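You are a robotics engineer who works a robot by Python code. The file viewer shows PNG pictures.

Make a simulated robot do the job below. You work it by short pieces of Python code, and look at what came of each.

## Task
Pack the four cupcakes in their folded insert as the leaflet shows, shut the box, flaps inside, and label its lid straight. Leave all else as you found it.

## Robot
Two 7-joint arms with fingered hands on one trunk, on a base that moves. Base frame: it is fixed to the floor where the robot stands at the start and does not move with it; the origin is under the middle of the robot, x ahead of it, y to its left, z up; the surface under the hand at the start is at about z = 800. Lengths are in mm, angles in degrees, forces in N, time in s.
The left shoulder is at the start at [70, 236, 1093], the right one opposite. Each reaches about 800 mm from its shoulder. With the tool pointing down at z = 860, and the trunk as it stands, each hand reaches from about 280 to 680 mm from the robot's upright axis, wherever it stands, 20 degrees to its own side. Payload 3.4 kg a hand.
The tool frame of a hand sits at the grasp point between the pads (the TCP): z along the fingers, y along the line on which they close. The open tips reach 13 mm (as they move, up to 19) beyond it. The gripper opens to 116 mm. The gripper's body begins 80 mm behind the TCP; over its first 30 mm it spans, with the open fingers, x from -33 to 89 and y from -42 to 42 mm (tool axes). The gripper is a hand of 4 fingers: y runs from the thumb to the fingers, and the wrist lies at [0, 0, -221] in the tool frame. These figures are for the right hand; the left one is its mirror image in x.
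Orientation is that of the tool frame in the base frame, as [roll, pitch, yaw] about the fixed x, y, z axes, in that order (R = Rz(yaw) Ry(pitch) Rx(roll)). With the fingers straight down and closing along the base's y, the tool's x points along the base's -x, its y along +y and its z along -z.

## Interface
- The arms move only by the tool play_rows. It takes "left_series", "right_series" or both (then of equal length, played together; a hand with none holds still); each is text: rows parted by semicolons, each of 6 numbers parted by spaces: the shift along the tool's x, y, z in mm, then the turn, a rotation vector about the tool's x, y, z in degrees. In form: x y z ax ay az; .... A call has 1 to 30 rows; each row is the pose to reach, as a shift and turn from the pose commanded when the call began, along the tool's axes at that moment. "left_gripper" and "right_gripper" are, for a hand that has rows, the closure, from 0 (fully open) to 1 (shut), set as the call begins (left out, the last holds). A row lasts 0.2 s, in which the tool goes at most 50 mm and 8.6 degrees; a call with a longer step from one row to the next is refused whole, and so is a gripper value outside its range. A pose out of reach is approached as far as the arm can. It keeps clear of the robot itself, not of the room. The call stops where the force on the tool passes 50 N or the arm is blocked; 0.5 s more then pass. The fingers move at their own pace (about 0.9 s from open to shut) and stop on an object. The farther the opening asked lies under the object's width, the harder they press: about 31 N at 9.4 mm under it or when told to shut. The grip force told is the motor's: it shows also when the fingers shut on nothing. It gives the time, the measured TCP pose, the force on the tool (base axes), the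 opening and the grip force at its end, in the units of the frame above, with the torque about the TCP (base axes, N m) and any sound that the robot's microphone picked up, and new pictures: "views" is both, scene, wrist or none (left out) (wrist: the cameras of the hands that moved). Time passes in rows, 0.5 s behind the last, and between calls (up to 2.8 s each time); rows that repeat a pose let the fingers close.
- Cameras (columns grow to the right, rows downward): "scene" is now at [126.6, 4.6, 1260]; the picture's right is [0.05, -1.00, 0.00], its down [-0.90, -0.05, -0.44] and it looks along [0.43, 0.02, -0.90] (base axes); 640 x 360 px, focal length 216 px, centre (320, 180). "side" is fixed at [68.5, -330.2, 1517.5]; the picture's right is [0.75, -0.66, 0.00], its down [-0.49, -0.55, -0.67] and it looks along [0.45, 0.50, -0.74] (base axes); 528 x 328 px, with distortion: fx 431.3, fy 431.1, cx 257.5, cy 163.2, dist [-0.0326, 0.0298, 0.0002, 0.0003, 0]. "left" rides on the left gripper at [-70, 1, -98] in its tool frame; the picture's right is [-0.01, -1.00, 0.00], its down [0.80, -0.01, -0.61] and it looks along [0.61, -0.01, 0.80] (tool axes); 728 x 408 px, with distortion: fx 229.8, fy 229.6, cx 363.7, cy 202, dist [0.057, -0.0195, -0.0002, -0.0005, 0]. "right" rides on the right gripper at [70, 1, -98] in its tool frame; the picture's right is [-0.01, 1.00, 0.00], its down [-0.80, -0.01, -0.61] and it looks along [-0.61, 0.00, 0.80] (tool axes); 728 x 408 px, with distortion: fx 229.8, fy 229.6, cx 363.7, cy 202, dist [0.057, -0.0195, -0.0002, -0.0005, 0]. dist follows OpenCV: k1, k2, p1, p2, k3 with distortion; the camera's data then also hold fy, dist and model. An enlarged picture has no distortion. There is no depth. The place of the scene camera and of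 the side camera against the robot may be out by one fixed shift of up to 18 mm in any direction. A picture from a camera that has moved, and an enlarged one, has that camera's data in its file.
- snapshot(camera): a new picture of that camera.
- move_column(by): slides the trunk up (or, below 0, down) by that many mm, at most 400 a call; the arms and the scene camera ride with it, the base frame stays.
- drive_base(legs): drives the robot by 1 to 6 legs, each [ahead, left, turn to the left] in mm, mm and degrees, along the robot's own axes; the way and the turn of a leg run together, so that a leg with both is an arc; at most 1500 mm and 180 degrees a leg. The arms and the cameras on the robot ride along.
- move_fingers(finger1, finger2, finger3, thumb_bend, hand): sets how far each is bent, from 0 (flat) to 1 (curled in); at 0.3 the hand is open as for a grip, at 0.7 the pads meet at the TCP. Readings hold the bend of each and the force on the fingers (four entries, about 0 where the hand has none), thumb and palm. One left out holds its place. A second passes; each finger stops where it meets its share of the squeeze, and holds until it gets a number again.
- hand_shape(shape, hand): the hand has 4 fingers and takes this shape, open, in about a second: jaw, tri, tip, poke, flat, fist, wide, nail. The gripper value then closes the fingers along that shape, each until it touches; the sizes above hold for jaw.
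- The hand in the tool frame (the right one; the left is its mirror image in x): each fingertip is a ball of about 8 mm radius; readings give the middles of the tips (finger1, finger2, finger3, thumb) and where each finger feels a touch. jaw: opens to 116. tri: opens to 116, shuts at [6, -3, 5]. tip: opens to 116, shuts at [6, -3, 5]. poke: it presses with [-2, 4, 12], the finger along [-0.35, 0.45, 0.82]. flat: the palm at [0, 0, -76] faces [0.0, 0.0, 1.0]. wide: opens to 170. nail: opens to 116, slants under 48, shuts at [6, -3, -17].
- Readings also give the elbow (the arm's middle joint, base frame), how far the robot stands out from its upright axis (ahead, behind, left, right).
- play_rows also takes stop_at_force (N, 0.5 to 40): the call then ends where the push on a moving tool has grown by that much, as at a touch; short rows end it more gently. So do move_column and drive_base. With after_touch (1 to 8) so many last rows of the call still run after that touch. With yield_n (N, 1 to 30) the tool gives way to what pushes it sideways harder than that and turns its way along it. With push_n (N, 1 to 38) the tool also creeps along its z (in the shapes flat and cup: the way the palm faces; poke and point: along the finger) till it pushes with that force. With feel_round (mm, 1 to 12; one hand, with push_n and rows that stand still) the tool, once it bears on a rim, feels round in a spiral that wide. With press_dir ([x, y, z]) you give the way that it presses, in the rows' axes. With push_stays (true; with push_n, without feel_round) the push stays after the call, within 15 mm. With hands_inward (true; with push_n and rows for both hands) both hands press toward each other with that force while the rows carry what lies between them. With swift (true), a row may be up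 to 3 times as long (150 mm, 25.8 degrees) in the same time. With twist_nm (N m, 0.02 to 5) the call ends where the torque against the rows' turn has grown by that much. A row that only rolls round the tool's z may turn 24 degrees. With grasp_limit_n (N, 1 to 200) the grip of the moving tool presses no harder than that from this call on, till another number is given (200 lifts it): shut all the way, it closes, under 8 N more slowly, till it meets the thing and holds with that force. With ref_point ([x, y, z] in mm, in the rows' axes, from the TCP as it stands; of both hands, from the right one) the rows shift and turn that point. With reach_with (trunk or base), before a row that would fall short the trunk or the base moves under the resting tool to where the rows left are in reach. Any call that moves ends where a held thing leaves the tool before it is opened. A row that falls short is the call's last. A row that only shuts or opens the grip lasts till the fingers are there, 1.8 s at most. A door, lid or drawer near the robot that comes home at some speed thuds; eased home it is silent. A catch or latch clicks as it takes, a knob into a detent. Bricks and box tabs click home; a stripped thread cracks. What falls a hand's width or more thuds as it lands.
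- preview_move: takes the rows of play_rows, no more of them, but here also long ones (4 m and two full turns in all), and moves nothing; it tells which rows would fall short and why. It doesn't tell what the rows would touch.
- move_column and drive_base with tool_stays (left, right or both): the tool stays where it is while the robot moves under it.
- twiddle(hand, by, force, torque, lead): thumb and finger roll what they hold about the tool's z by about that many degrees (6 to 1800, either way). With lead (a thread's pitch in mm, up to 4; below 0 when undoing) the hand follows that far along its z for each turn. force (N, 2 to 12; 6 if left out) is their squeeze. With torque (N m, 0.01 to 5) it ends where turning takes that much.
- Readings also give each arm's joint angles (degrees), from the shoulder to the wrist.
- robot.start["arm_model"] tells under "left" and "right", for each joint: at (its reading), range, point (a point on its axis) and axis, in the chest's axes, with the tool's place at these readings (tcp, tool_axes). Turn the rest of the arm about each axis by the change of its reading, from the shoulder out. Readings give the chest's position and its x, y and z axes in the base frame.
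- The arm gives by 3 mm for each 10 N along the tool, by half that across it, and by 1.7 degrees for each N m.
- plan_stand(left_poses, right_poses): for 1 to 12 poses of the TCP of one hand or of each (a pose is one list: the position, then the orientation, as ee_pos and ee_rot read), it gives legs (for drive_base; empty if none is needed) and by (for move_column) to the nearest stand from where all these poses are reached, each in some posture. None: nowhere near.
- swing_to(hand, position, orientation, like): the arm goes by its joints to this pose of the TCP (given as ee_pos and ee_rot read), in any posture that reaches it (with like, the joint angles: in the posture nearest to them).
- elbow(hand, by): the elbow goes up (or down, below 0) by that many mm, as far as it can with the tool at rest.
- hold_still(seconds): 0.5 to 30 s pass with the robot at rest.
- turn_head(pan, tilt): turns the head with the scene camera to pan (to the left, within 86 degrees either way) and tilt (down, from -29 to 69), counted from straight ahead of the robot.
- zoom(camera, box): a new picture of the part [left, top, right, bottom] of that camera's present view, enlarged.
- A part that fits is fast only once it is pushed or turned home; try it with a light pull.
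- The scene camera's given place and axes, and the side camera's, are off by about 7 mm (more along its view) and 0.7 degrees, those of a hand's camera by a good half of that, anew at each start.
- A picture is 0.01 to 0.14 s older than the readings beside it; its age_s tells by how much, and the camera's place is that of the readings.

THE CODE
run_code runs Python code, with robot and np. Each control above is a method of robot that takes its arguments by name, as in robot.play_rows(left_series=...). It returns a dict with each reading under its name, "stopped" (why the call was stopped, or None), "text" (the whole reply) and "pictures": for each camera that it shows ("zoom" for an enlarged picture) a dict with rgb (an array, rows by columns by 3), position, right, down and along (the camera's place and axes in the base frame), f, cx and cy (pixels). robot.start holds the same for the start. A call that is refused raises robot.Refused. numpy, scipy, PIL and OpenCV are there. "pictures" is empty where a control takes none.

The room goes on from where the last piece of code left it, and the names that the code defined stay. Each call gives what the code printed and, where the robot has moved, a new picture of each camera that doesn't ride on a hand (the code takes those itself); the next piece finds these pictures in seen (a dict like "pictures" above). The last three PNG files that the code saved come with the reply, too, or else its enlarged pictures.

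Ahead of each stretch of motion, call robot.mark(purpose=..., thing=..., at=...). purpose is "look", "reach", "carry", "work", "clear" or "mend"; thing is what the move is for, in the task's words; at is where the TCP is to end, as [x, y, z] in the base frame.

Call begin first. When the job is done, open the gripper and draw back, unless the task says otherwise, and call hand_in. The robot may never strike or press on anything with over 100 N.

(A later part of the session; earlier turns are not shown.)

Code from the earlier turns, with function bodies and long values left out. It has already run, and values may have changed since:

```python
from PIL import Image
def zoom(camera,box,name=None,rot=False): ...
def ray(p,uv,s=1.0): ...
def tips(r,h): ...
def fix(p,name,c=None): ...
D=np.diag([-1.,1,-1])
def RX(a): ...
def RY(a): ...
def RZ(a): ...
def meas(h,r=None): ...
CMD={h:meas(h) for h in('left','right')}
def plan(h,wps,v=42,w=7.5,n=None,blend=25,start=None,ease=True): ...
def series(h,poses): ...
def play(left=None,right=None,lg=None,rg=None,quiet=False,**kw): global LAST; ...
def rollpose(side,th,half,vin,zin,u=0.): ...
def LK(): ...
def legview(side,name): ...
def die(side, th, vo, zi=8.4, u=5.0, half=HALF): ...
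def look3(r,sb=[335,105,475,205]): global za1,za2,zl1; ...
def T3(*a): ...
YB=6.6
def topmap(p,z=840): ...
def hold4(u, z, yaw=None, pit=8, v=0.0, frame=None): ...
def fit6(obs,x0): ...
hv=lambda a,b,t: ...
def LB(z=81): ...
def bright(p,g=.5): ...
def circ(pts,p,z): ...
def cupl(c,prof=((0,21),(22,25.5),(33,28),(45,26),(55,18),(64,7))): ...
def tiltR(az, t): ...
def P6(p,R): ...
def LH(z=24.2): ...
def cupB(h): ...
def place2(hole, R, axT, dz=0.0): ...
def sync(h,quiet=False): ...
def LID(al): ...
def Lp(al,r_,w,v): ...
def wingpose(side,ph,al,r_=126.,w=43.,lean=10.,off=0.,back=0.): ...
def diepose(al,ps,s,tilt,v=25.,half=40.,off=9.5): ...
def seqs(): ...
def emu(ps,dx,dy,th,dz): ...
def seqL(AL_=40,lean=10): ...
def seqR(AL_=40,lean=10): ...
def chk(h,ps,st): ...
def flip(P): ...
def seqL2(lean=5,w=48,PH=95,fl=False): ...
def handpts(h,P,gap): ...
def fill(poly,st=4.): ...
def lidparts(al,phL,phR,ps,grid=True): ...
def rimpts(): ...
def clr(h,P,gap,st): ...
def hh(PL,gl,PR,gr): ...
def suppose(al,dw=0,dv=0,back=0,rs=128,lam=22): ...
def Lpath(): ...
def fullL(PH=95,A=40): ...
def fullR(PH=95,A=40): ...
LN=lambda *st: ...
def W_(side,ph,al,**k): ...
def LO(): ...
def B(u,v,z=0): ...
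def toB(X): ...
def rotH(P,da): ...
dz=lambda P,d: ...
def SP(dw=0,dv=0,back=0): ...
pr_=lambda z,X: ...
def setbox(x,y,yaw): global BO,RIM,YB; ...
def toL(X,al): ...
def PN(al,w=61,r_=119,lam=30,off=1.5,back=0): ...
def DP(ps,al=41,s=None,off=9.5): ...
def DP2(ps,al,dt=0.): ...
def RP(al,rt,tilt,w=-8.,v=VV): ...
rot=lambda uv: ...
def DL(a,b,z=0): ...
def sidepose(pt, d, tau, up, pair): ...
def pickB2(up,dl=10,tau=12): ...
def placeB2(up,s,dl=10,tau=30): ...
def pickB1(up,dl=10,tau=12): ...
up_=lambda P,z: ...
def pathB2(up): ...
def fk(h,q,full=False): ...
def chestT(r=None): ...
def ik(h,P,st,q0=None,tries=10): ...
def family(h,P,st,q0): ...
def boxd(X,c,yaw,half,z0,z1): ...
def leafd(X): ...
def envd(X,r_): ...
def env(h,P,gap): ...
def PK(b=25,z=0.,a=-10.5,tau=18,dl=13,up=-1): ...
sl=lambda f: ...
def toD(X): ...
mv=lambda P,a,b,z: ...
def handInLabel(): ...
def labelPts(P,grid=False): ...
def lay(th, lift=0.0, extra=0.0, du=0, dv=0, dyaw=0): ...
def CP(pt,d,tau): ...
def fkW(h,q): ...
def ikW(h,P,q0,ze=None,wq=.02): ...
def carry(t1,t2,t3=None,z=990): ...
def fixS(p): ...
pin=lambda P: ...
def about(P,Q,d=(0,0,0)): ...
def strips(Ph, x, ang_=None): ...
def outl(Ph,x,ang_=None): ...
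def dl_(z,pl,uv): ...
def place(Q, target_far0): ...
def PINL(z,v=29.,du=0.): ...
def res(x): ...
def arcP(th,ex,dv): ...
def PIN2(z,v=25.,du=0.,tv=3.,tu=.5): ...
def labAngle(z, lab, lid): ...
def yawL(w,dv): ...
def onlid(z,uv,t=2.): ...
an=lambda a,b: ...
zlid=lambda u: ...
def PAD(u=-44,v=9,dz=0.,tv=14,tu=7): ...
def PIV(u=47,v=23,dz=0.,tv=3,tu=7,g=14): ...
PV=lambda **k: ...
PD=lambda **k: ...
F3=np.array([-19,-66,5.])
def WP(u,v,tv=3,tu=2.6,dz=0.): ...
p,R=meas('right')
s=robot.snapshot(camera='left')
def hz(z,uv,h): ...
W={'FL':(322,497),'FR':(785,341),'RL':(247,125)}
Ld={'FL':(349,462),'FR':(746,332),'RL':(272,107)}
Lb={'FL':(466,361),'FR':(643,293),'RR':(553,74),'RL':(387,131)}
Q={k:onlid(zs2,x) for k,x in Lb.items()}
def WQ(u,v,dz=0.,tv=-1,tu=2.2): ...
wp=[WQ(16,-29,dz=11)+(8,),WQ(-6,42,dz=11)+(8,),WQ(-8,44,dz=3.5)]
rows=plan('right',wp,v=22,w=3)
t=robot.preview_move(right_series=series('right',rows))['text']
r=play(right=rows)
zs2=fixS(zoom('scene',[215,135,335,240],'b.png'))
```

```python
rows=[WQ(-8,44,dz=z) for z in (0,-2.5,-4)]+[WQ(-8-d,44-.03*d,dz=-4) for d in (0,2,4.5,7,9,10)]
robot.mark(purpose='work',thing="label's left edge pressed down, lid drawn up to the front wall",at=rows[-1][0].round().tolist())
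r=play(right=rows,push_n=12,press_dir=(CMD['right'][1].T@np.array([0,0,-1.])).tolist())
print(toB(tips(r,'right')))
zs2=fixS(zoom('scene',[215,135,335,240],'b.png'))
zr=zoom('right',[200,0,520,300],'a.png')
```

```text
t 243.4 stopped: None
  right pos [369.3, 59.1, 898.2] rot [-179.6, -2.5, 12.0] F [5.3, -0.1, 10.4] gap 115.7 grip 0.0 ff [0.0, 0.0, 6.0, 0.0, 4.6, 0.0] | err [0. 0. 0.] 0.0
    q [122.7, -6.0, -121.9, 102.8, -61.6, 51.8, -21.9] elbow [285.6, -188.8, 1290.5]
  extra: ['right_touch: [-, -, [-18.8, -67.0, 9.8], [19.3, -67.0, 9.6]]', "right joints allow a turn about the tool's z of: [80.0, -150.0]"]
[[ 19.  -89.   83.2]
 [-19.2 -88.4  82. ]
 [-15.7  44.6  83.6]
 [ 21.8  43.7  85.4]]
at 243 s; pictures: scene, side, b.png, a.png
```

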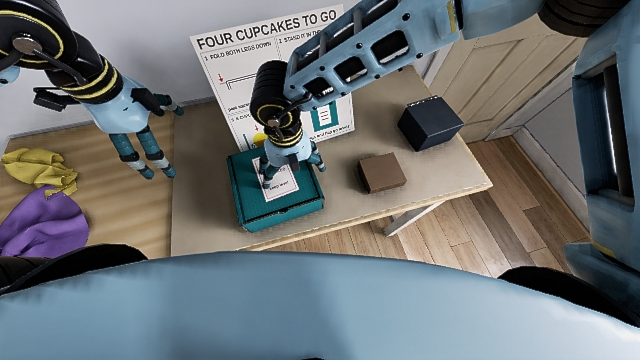

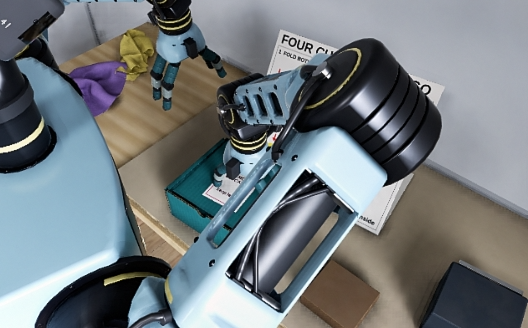

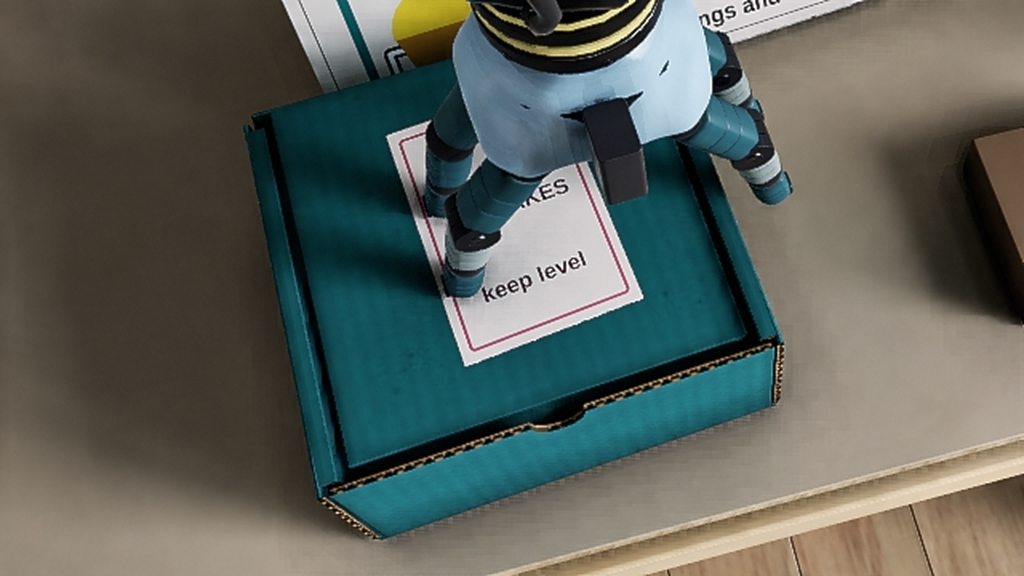

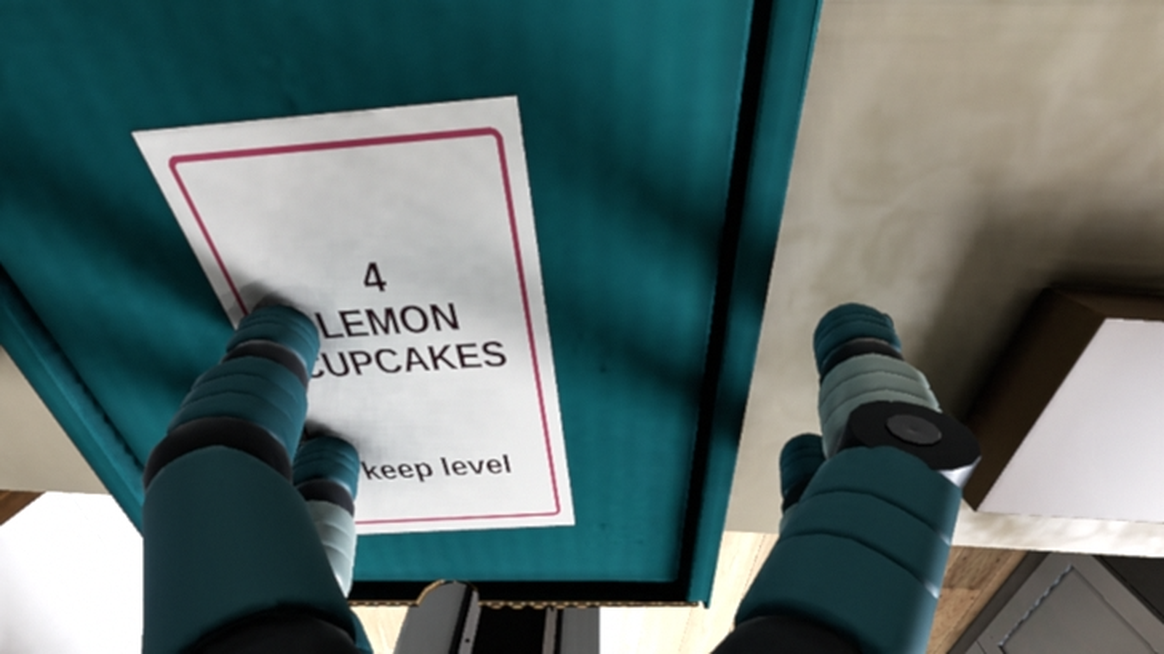

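```python
sync('right')
p0,R0=CMD['right'];Uh=RZ(YB-1)[:,0]
rows=[(p0-Uh*d+np.array([0,0,-z-.038*d]),R0) for d,z in ((0,1.5),(1,2.5),(3,3),(6,3),(9,3),(12,3),(14.5,3),(16,3))]
robot.mark(purpose='work',thing="label's left edge smoothed, lid drawn up to the front wall",at=rows[-1][0].round().tolist())
r=play(right=rows,push_n=18,press_dir=(R0.T@np.array([0,0,-1.])).tolist())
print(toB(tips(r,'right')))
zs2=fixS(zoom('scene',[215,135,335,240],'b.png'))
zr=zoom('right',[200,0,520,300],'a.png')
```

```text
sync right cmd-old [-2.2 -1.6 -4. ] 1.49 meas-cmd [2.2 1.6 4. ] 1.49
t 245.4 stopped: None
  right pos [354.5, 57.2, 896.8] rot [-178.7, -2.5, 11.4] F [8.0, 2.1, 16.3] gap 115.6 grip 0.1 ff [0.0, 0.0, 9.3, 0.0, 7.1, 0.0] | err [0. 0. 0.] 0.0
    q [124.0, -5.0, -121.9, 107.0, -62.7, 49.4, -18.6] elbow [276.2, -189.9, 1297.4]
  extra: ['right_touch: [-, -, [-19.1, -66.5, 10.2], [17.8, -66.2, 9.9]]', "right joints allow a turn about the tool's z of: [80.0, -160.0]"]
[[  3.5 -87.5  80.7]
 [-34.6 -86.5  79.6]
 [-29.9  46.4  83.3]
 [  8.4  44.   83.9]]
at 245 s; pictures: scene, side, b.png, a.png
```

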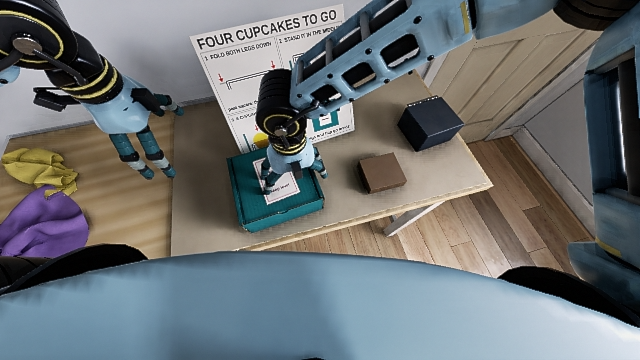

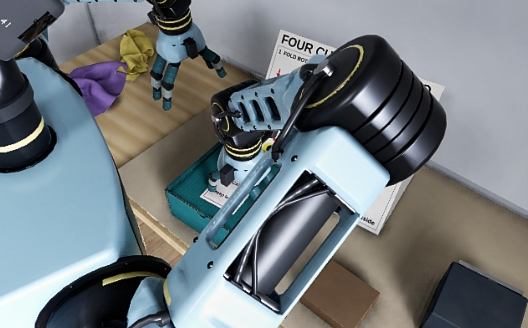

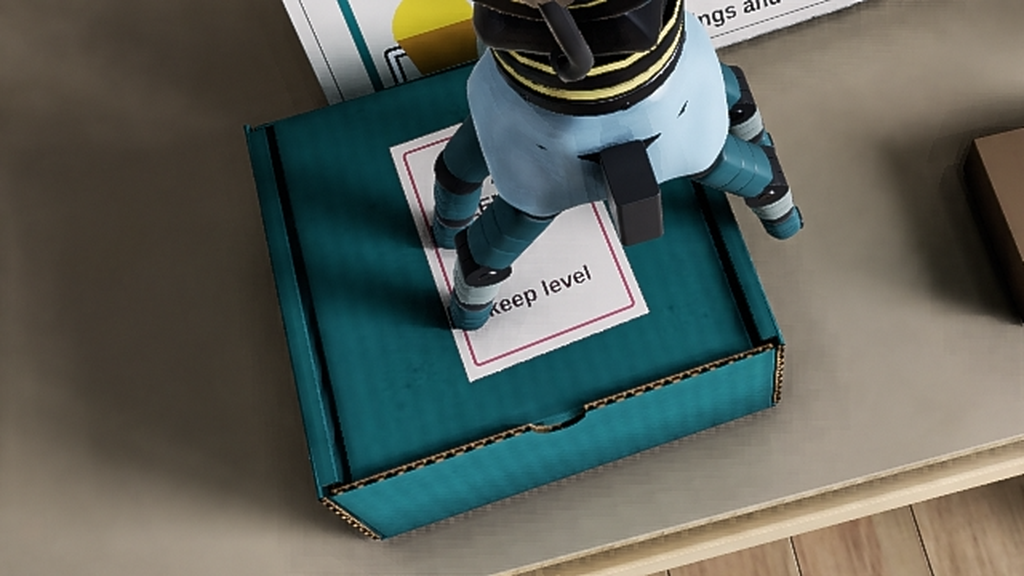

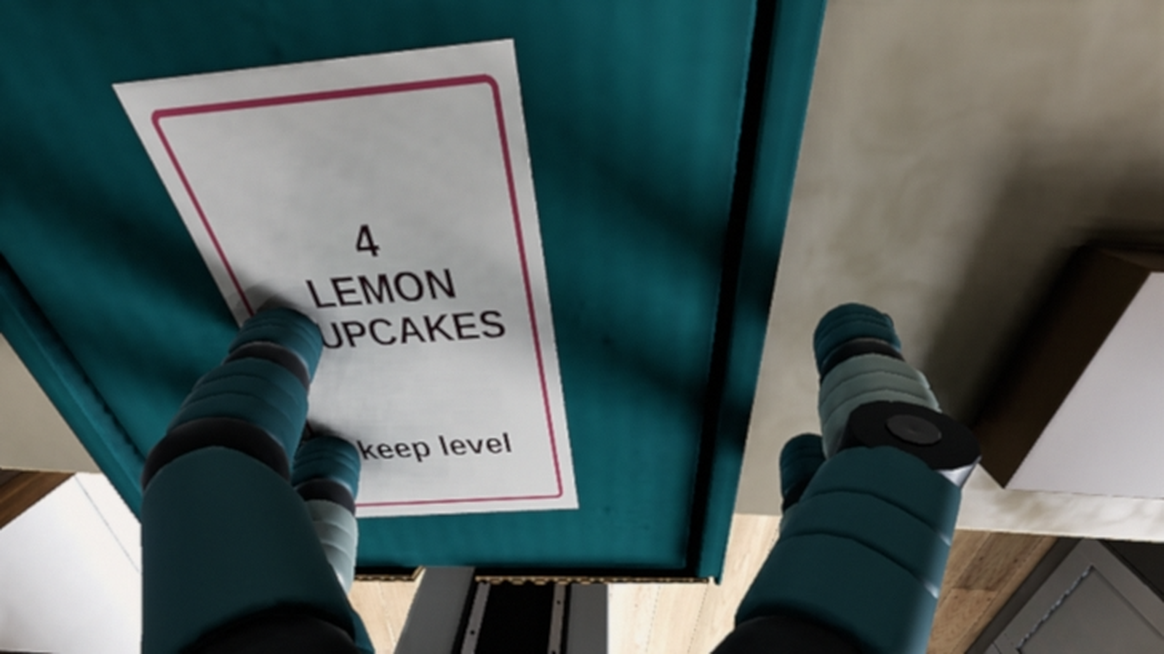

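```python
sync('right')
p0,R0=CMD['right'];pm,Rm_=meas('right')
wp=[(pm+[0,0,12],R0,6),WQ(10,10,dz=12,tu=1.4)+(8,),WQ(11,6,dz=3,tu=1.4)]
rows=plan('right',wp,v=18,w=3);print(len(rows));print(np.round([toB(q[0]+q[1]@F3)[0] for q in rows],1))
robot.mark(purpose='reach',thing="label's rear-right corner, to press it down",at=rows[-1][0].round().tolist())
r=play(right=rows)
rows=[WQ(11,v,dz=z,tu=1.4) for v,z in ((6,-1),(5,-4),(3,-6),(0,-6),(-4,-6),(-8,-6),(-11,-6),(-12,-6))]
robot.mark(purpose='work',thing="label: press its rear-right corner down",at=rows[-1][0].round().tolist())
r=play(right=rows,push_n=14,press_dir=(CMD['right'][1].T@np.array([0,0,-1.])).tolist())
print(toB(tips(r,'right')))
zs2=fixS(zoom('scene',[215,135,335,240],'b.png'))
zr=zoom('right',[100,0,420,300],'a.png')
```

```text
sync right cmd-old [-3.5 -3.4 -6.4] 2.52 meas-cmd [3.5 3.4 6.4] 2.52
6
[[-33.1  43.5  82. ]
 [-25.2  40.   92.4]
 [-13.2  29.8  93.4]
 [ -1.2  19.5  94.4]
 [ 10.    9.1  92.7]
 [ 11.    6.   86.4]]
t 247.2 stopped: None
  right pos [403.7, 27.9, 902.6] rot [179.1, -1.3, 12.5] F [-0.4, -0.3, 1.5] gap 115.6 grip 0.0 ff [0.0, 0.1, 0.6, 0.1, 0.9, 0.0] | err [-0.6 -1.2 -0.4] 0.1
    q [120.1, -1.9, -123.2, 98.2, -61.3, 56.4, -30.2] elbow [288.0, -207.9, 1282.9]
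  extra: ['right_touch: [-, -, [-19.8, -66.2, 12.0], [18.6, -66.5, 11.9]]', "right joints allow a turn about the tool's z of: [120.0, -140.0]"]
t 249.4 stopped: None
  right pos [407.1, 15.4, 897.8] rot [-179.2, -1.7, 12.5] F [-2.2, 7.4, 14.7] gap 115.3 grip 0.0 ff [0.0, 0.1, 6.2, 0.1, 8.0, 0.0] | err [0. 0. 0.] 0.0
    q [119.3, 1.7, -124.4, 100.0, -62.5, 54.3, -32.0] elbow [284.3, -230.7, 1278.6]
  extra: ['right_touch: [-, -, [-19.2, -69.0, 9.5], [19.2, -66.7, 9.1]]', "right joints allow a turn about the tool's z of: [140.0, -140.0]"]
[[  46.1 -140.1   82. ]
 [   7.9 -139.8   81.4]
 [  10.2   -4.1   85.3]
 [  48.2   -7.2   85.6]]
at 249 s; pictures: scene, side, b.png, a.png
```

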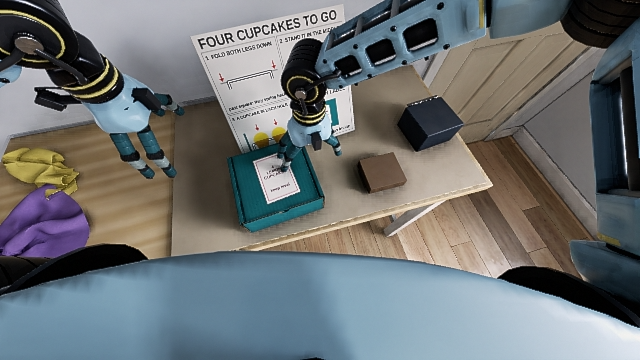

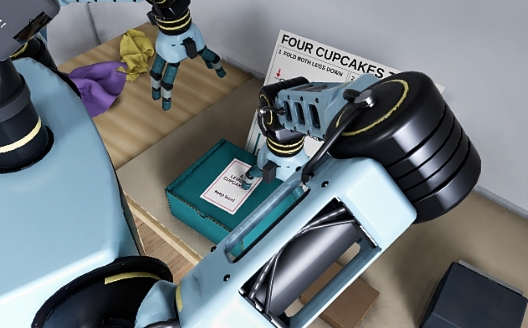

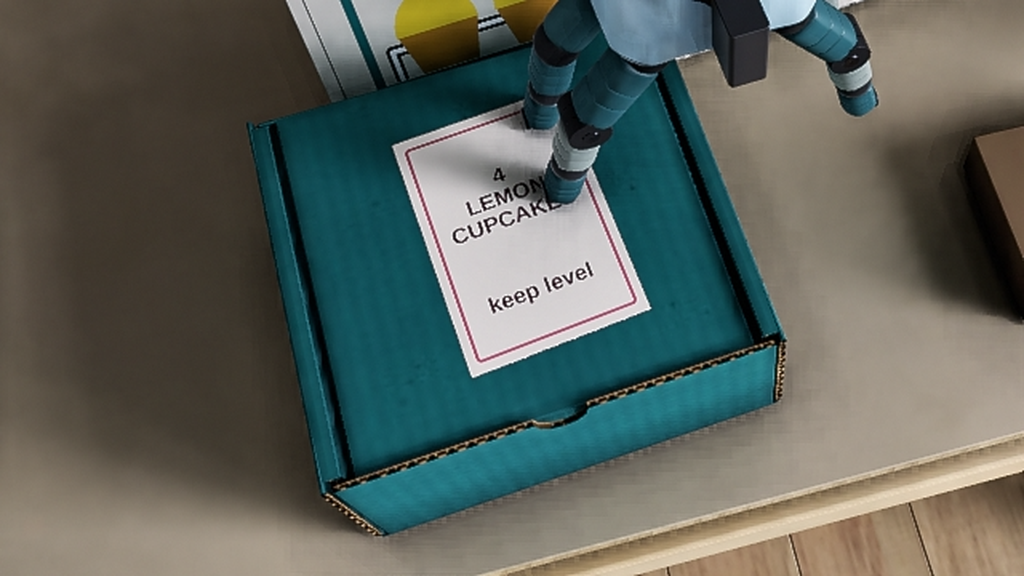

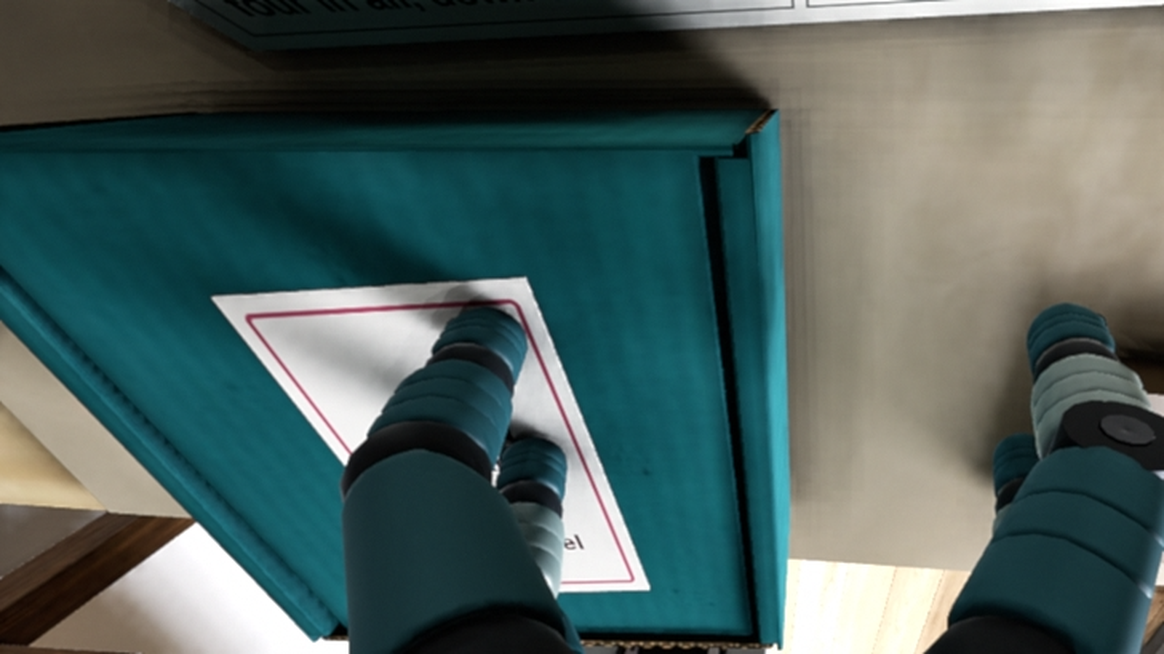

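```python
sync('right')
p0,R0=CMD['right'];pm,Rm_=meas('right')
wp=[(pm+[0,0,45],R0,25),(np.array([345,-190,1000.]),RZ(-10)@R0)]
rows=plan('right',wp,v=40,w=5);print(len(rows),[env('right',q,116) for q in rows[::3]])
t=robot.preview_move(right_series=series('right',rows))['text'];print(t)
assert 'every row is in reach' in t
robot.mark(purpose='clear',thing='labelled box',at=rows[-1][0].round().tolist())
r=play(right=rows,rg=0.0)
zs2=fixS(zoom('scene',[215,135,335,240],'a.png'))
zd=zoom('side',[160,130,305,265],'b.png')
zw=zoom('scene',[160,0,500,260],'c.png')
```

```text
sync right cmd-old [ 0.8 -4.1 -5.8] 1.84 meas-cmd [-0.8  4.1  5.8] 1.84
9 [{'leaf': 90, 'table': 82, 'box': -1, 'block': 77, 'disp': 228, 'bar': 239}, {'leaf': 144, 'table': 137, 'box': 54, 'block': 110, 'disp': 183, 'bar': 205}, {'leaf': 200, 'table': 166, 'box': 105, 'block': 138, 'disp': 129, 'bar': 187}]
every row is in reach
right fingertips at the last pose, as now bent (base frame): [[367.0, -255.0, 997.0], [329.0, -257.0, 996.0], [323.0, -122.0, 995.0], [361.0, -122.0, 995.0]]
t 251.7 stopped: None
  right pos [345.6, -187.9, 999.9] rot [179.1, -1.7, 2.4] F [0.1, -0.3, -0.4] gap 115.9 grip 0.1 ff [0.0, 0.0, 0.0, 0.0, 0.1, 0.0] | err [ 0.6  2.1 -0.1] 0.3
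    q [137.9, 49.9, -127.0, 128.8, -67.2, 74.6, -36.4] elbow [147.0, -415.6, 1291.3]
  extra: ["right joints allow a turn about the tool's z of: [210.0, -140.0]"]
at 252 s; pictures: scene, side, a.png, b.png, c.png
```

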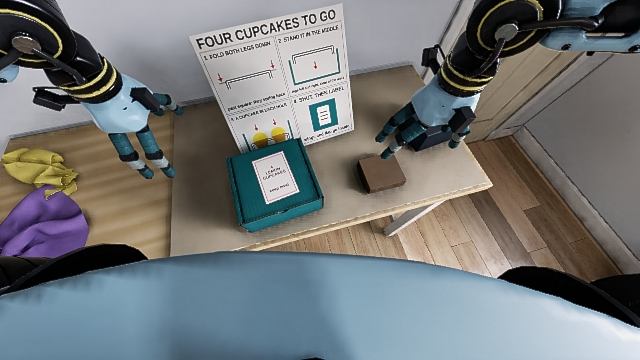

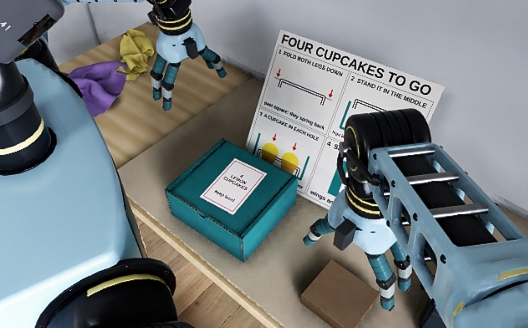

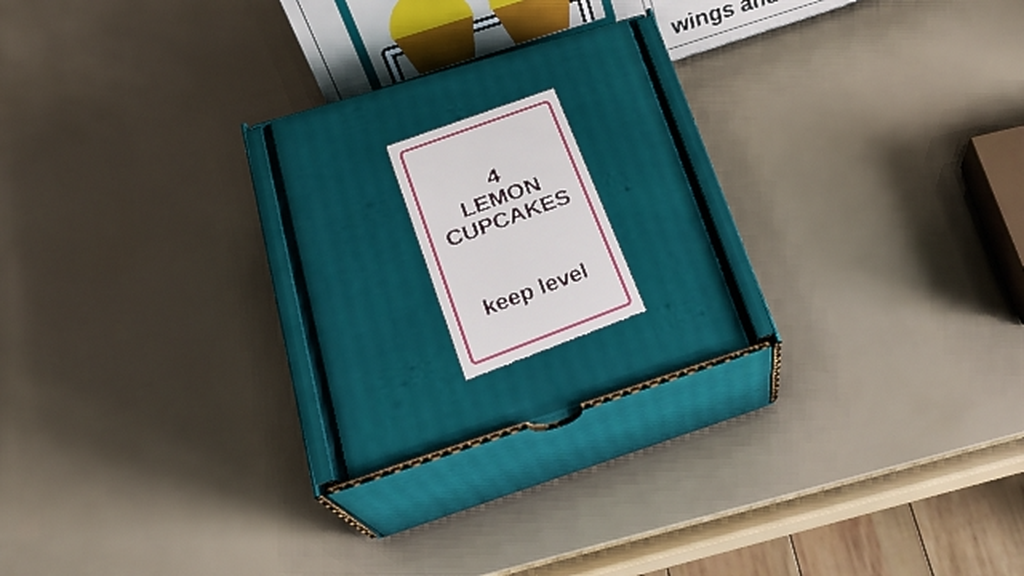

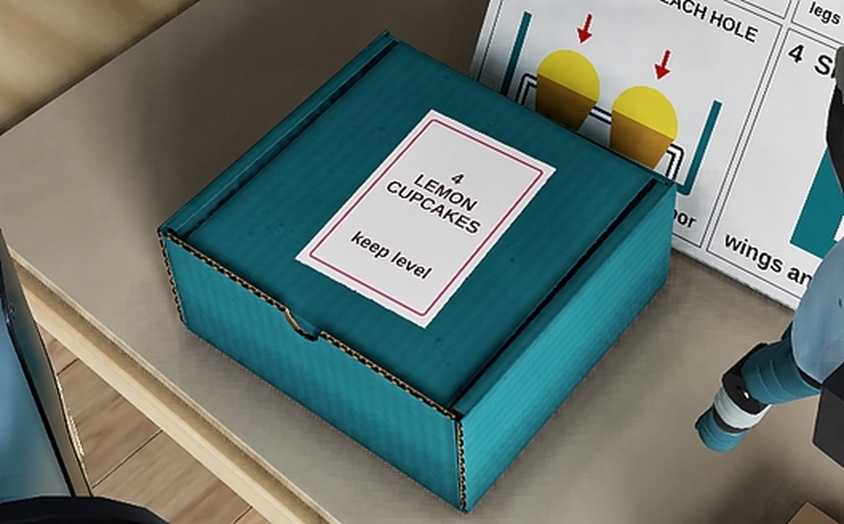

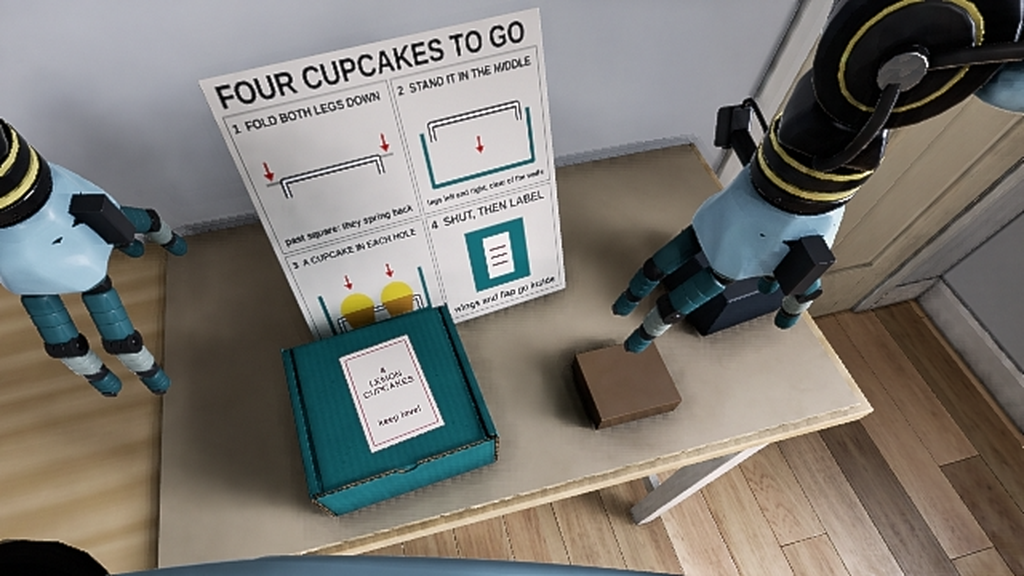

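```python
zd_=fix(zd,'side')
for nm,z,Lb,W in (('scene',zs2,{'FL':(467,380),'FR':(646,311),'RR':(554,88),'RL':(387,146)},{'FL':(316,497),'FR':(780,340),'RL':(243,125),'RR':(653,11)}),
                  ('side',zd_,{'FL':(295,258),'FR':(426,328),'RR':(556,169),'RL':(433,109)},{'FL':(159,230),'FR':(463,417),'RL':(386,31),'RR':(676,184)})):
    Q={k:onlid(z,x) for k,x in Lb.items()};Wq={k:hz(z,x,82) for k,x in W.items()}
    f=lambda Q:np.array([an(Q['FL'],Q['RL']),an(Q['FR'],Q['RR']),an(Q['FL'],Q['FR'])+90,an(Q['RL'],Q['RR'])+90])
    print(nm,np.round(f(Q),1),np.round(f(Wq),1),'skew',round((f(Q)-f(Wq)).mean(),1),'offset',np.mean(list(Q.values()),0)-np.mean(list(Wq.values()),0),'box',np.mean(list(Wq.values()),0))
```

```text
scene [2.4 2.3 2.2 2.3] [-1.2 -1.3 -0.9 -1.6] skew 3.5 offset [ 0.8 -5.1 -2.4] box [ 1.4 22.3 82. ]
side [1.5 2.2 2.6 1.9] [-1.4 -1.9 -0.1 -0.9] skew 3.1 offset [ 0.4 -4.8 -2.4] box [ 3.  22.7 82. ]
at 252 s; pictures: none, as the robot has not moved
```

Request:
hand_in()

```text
Handed in.
```

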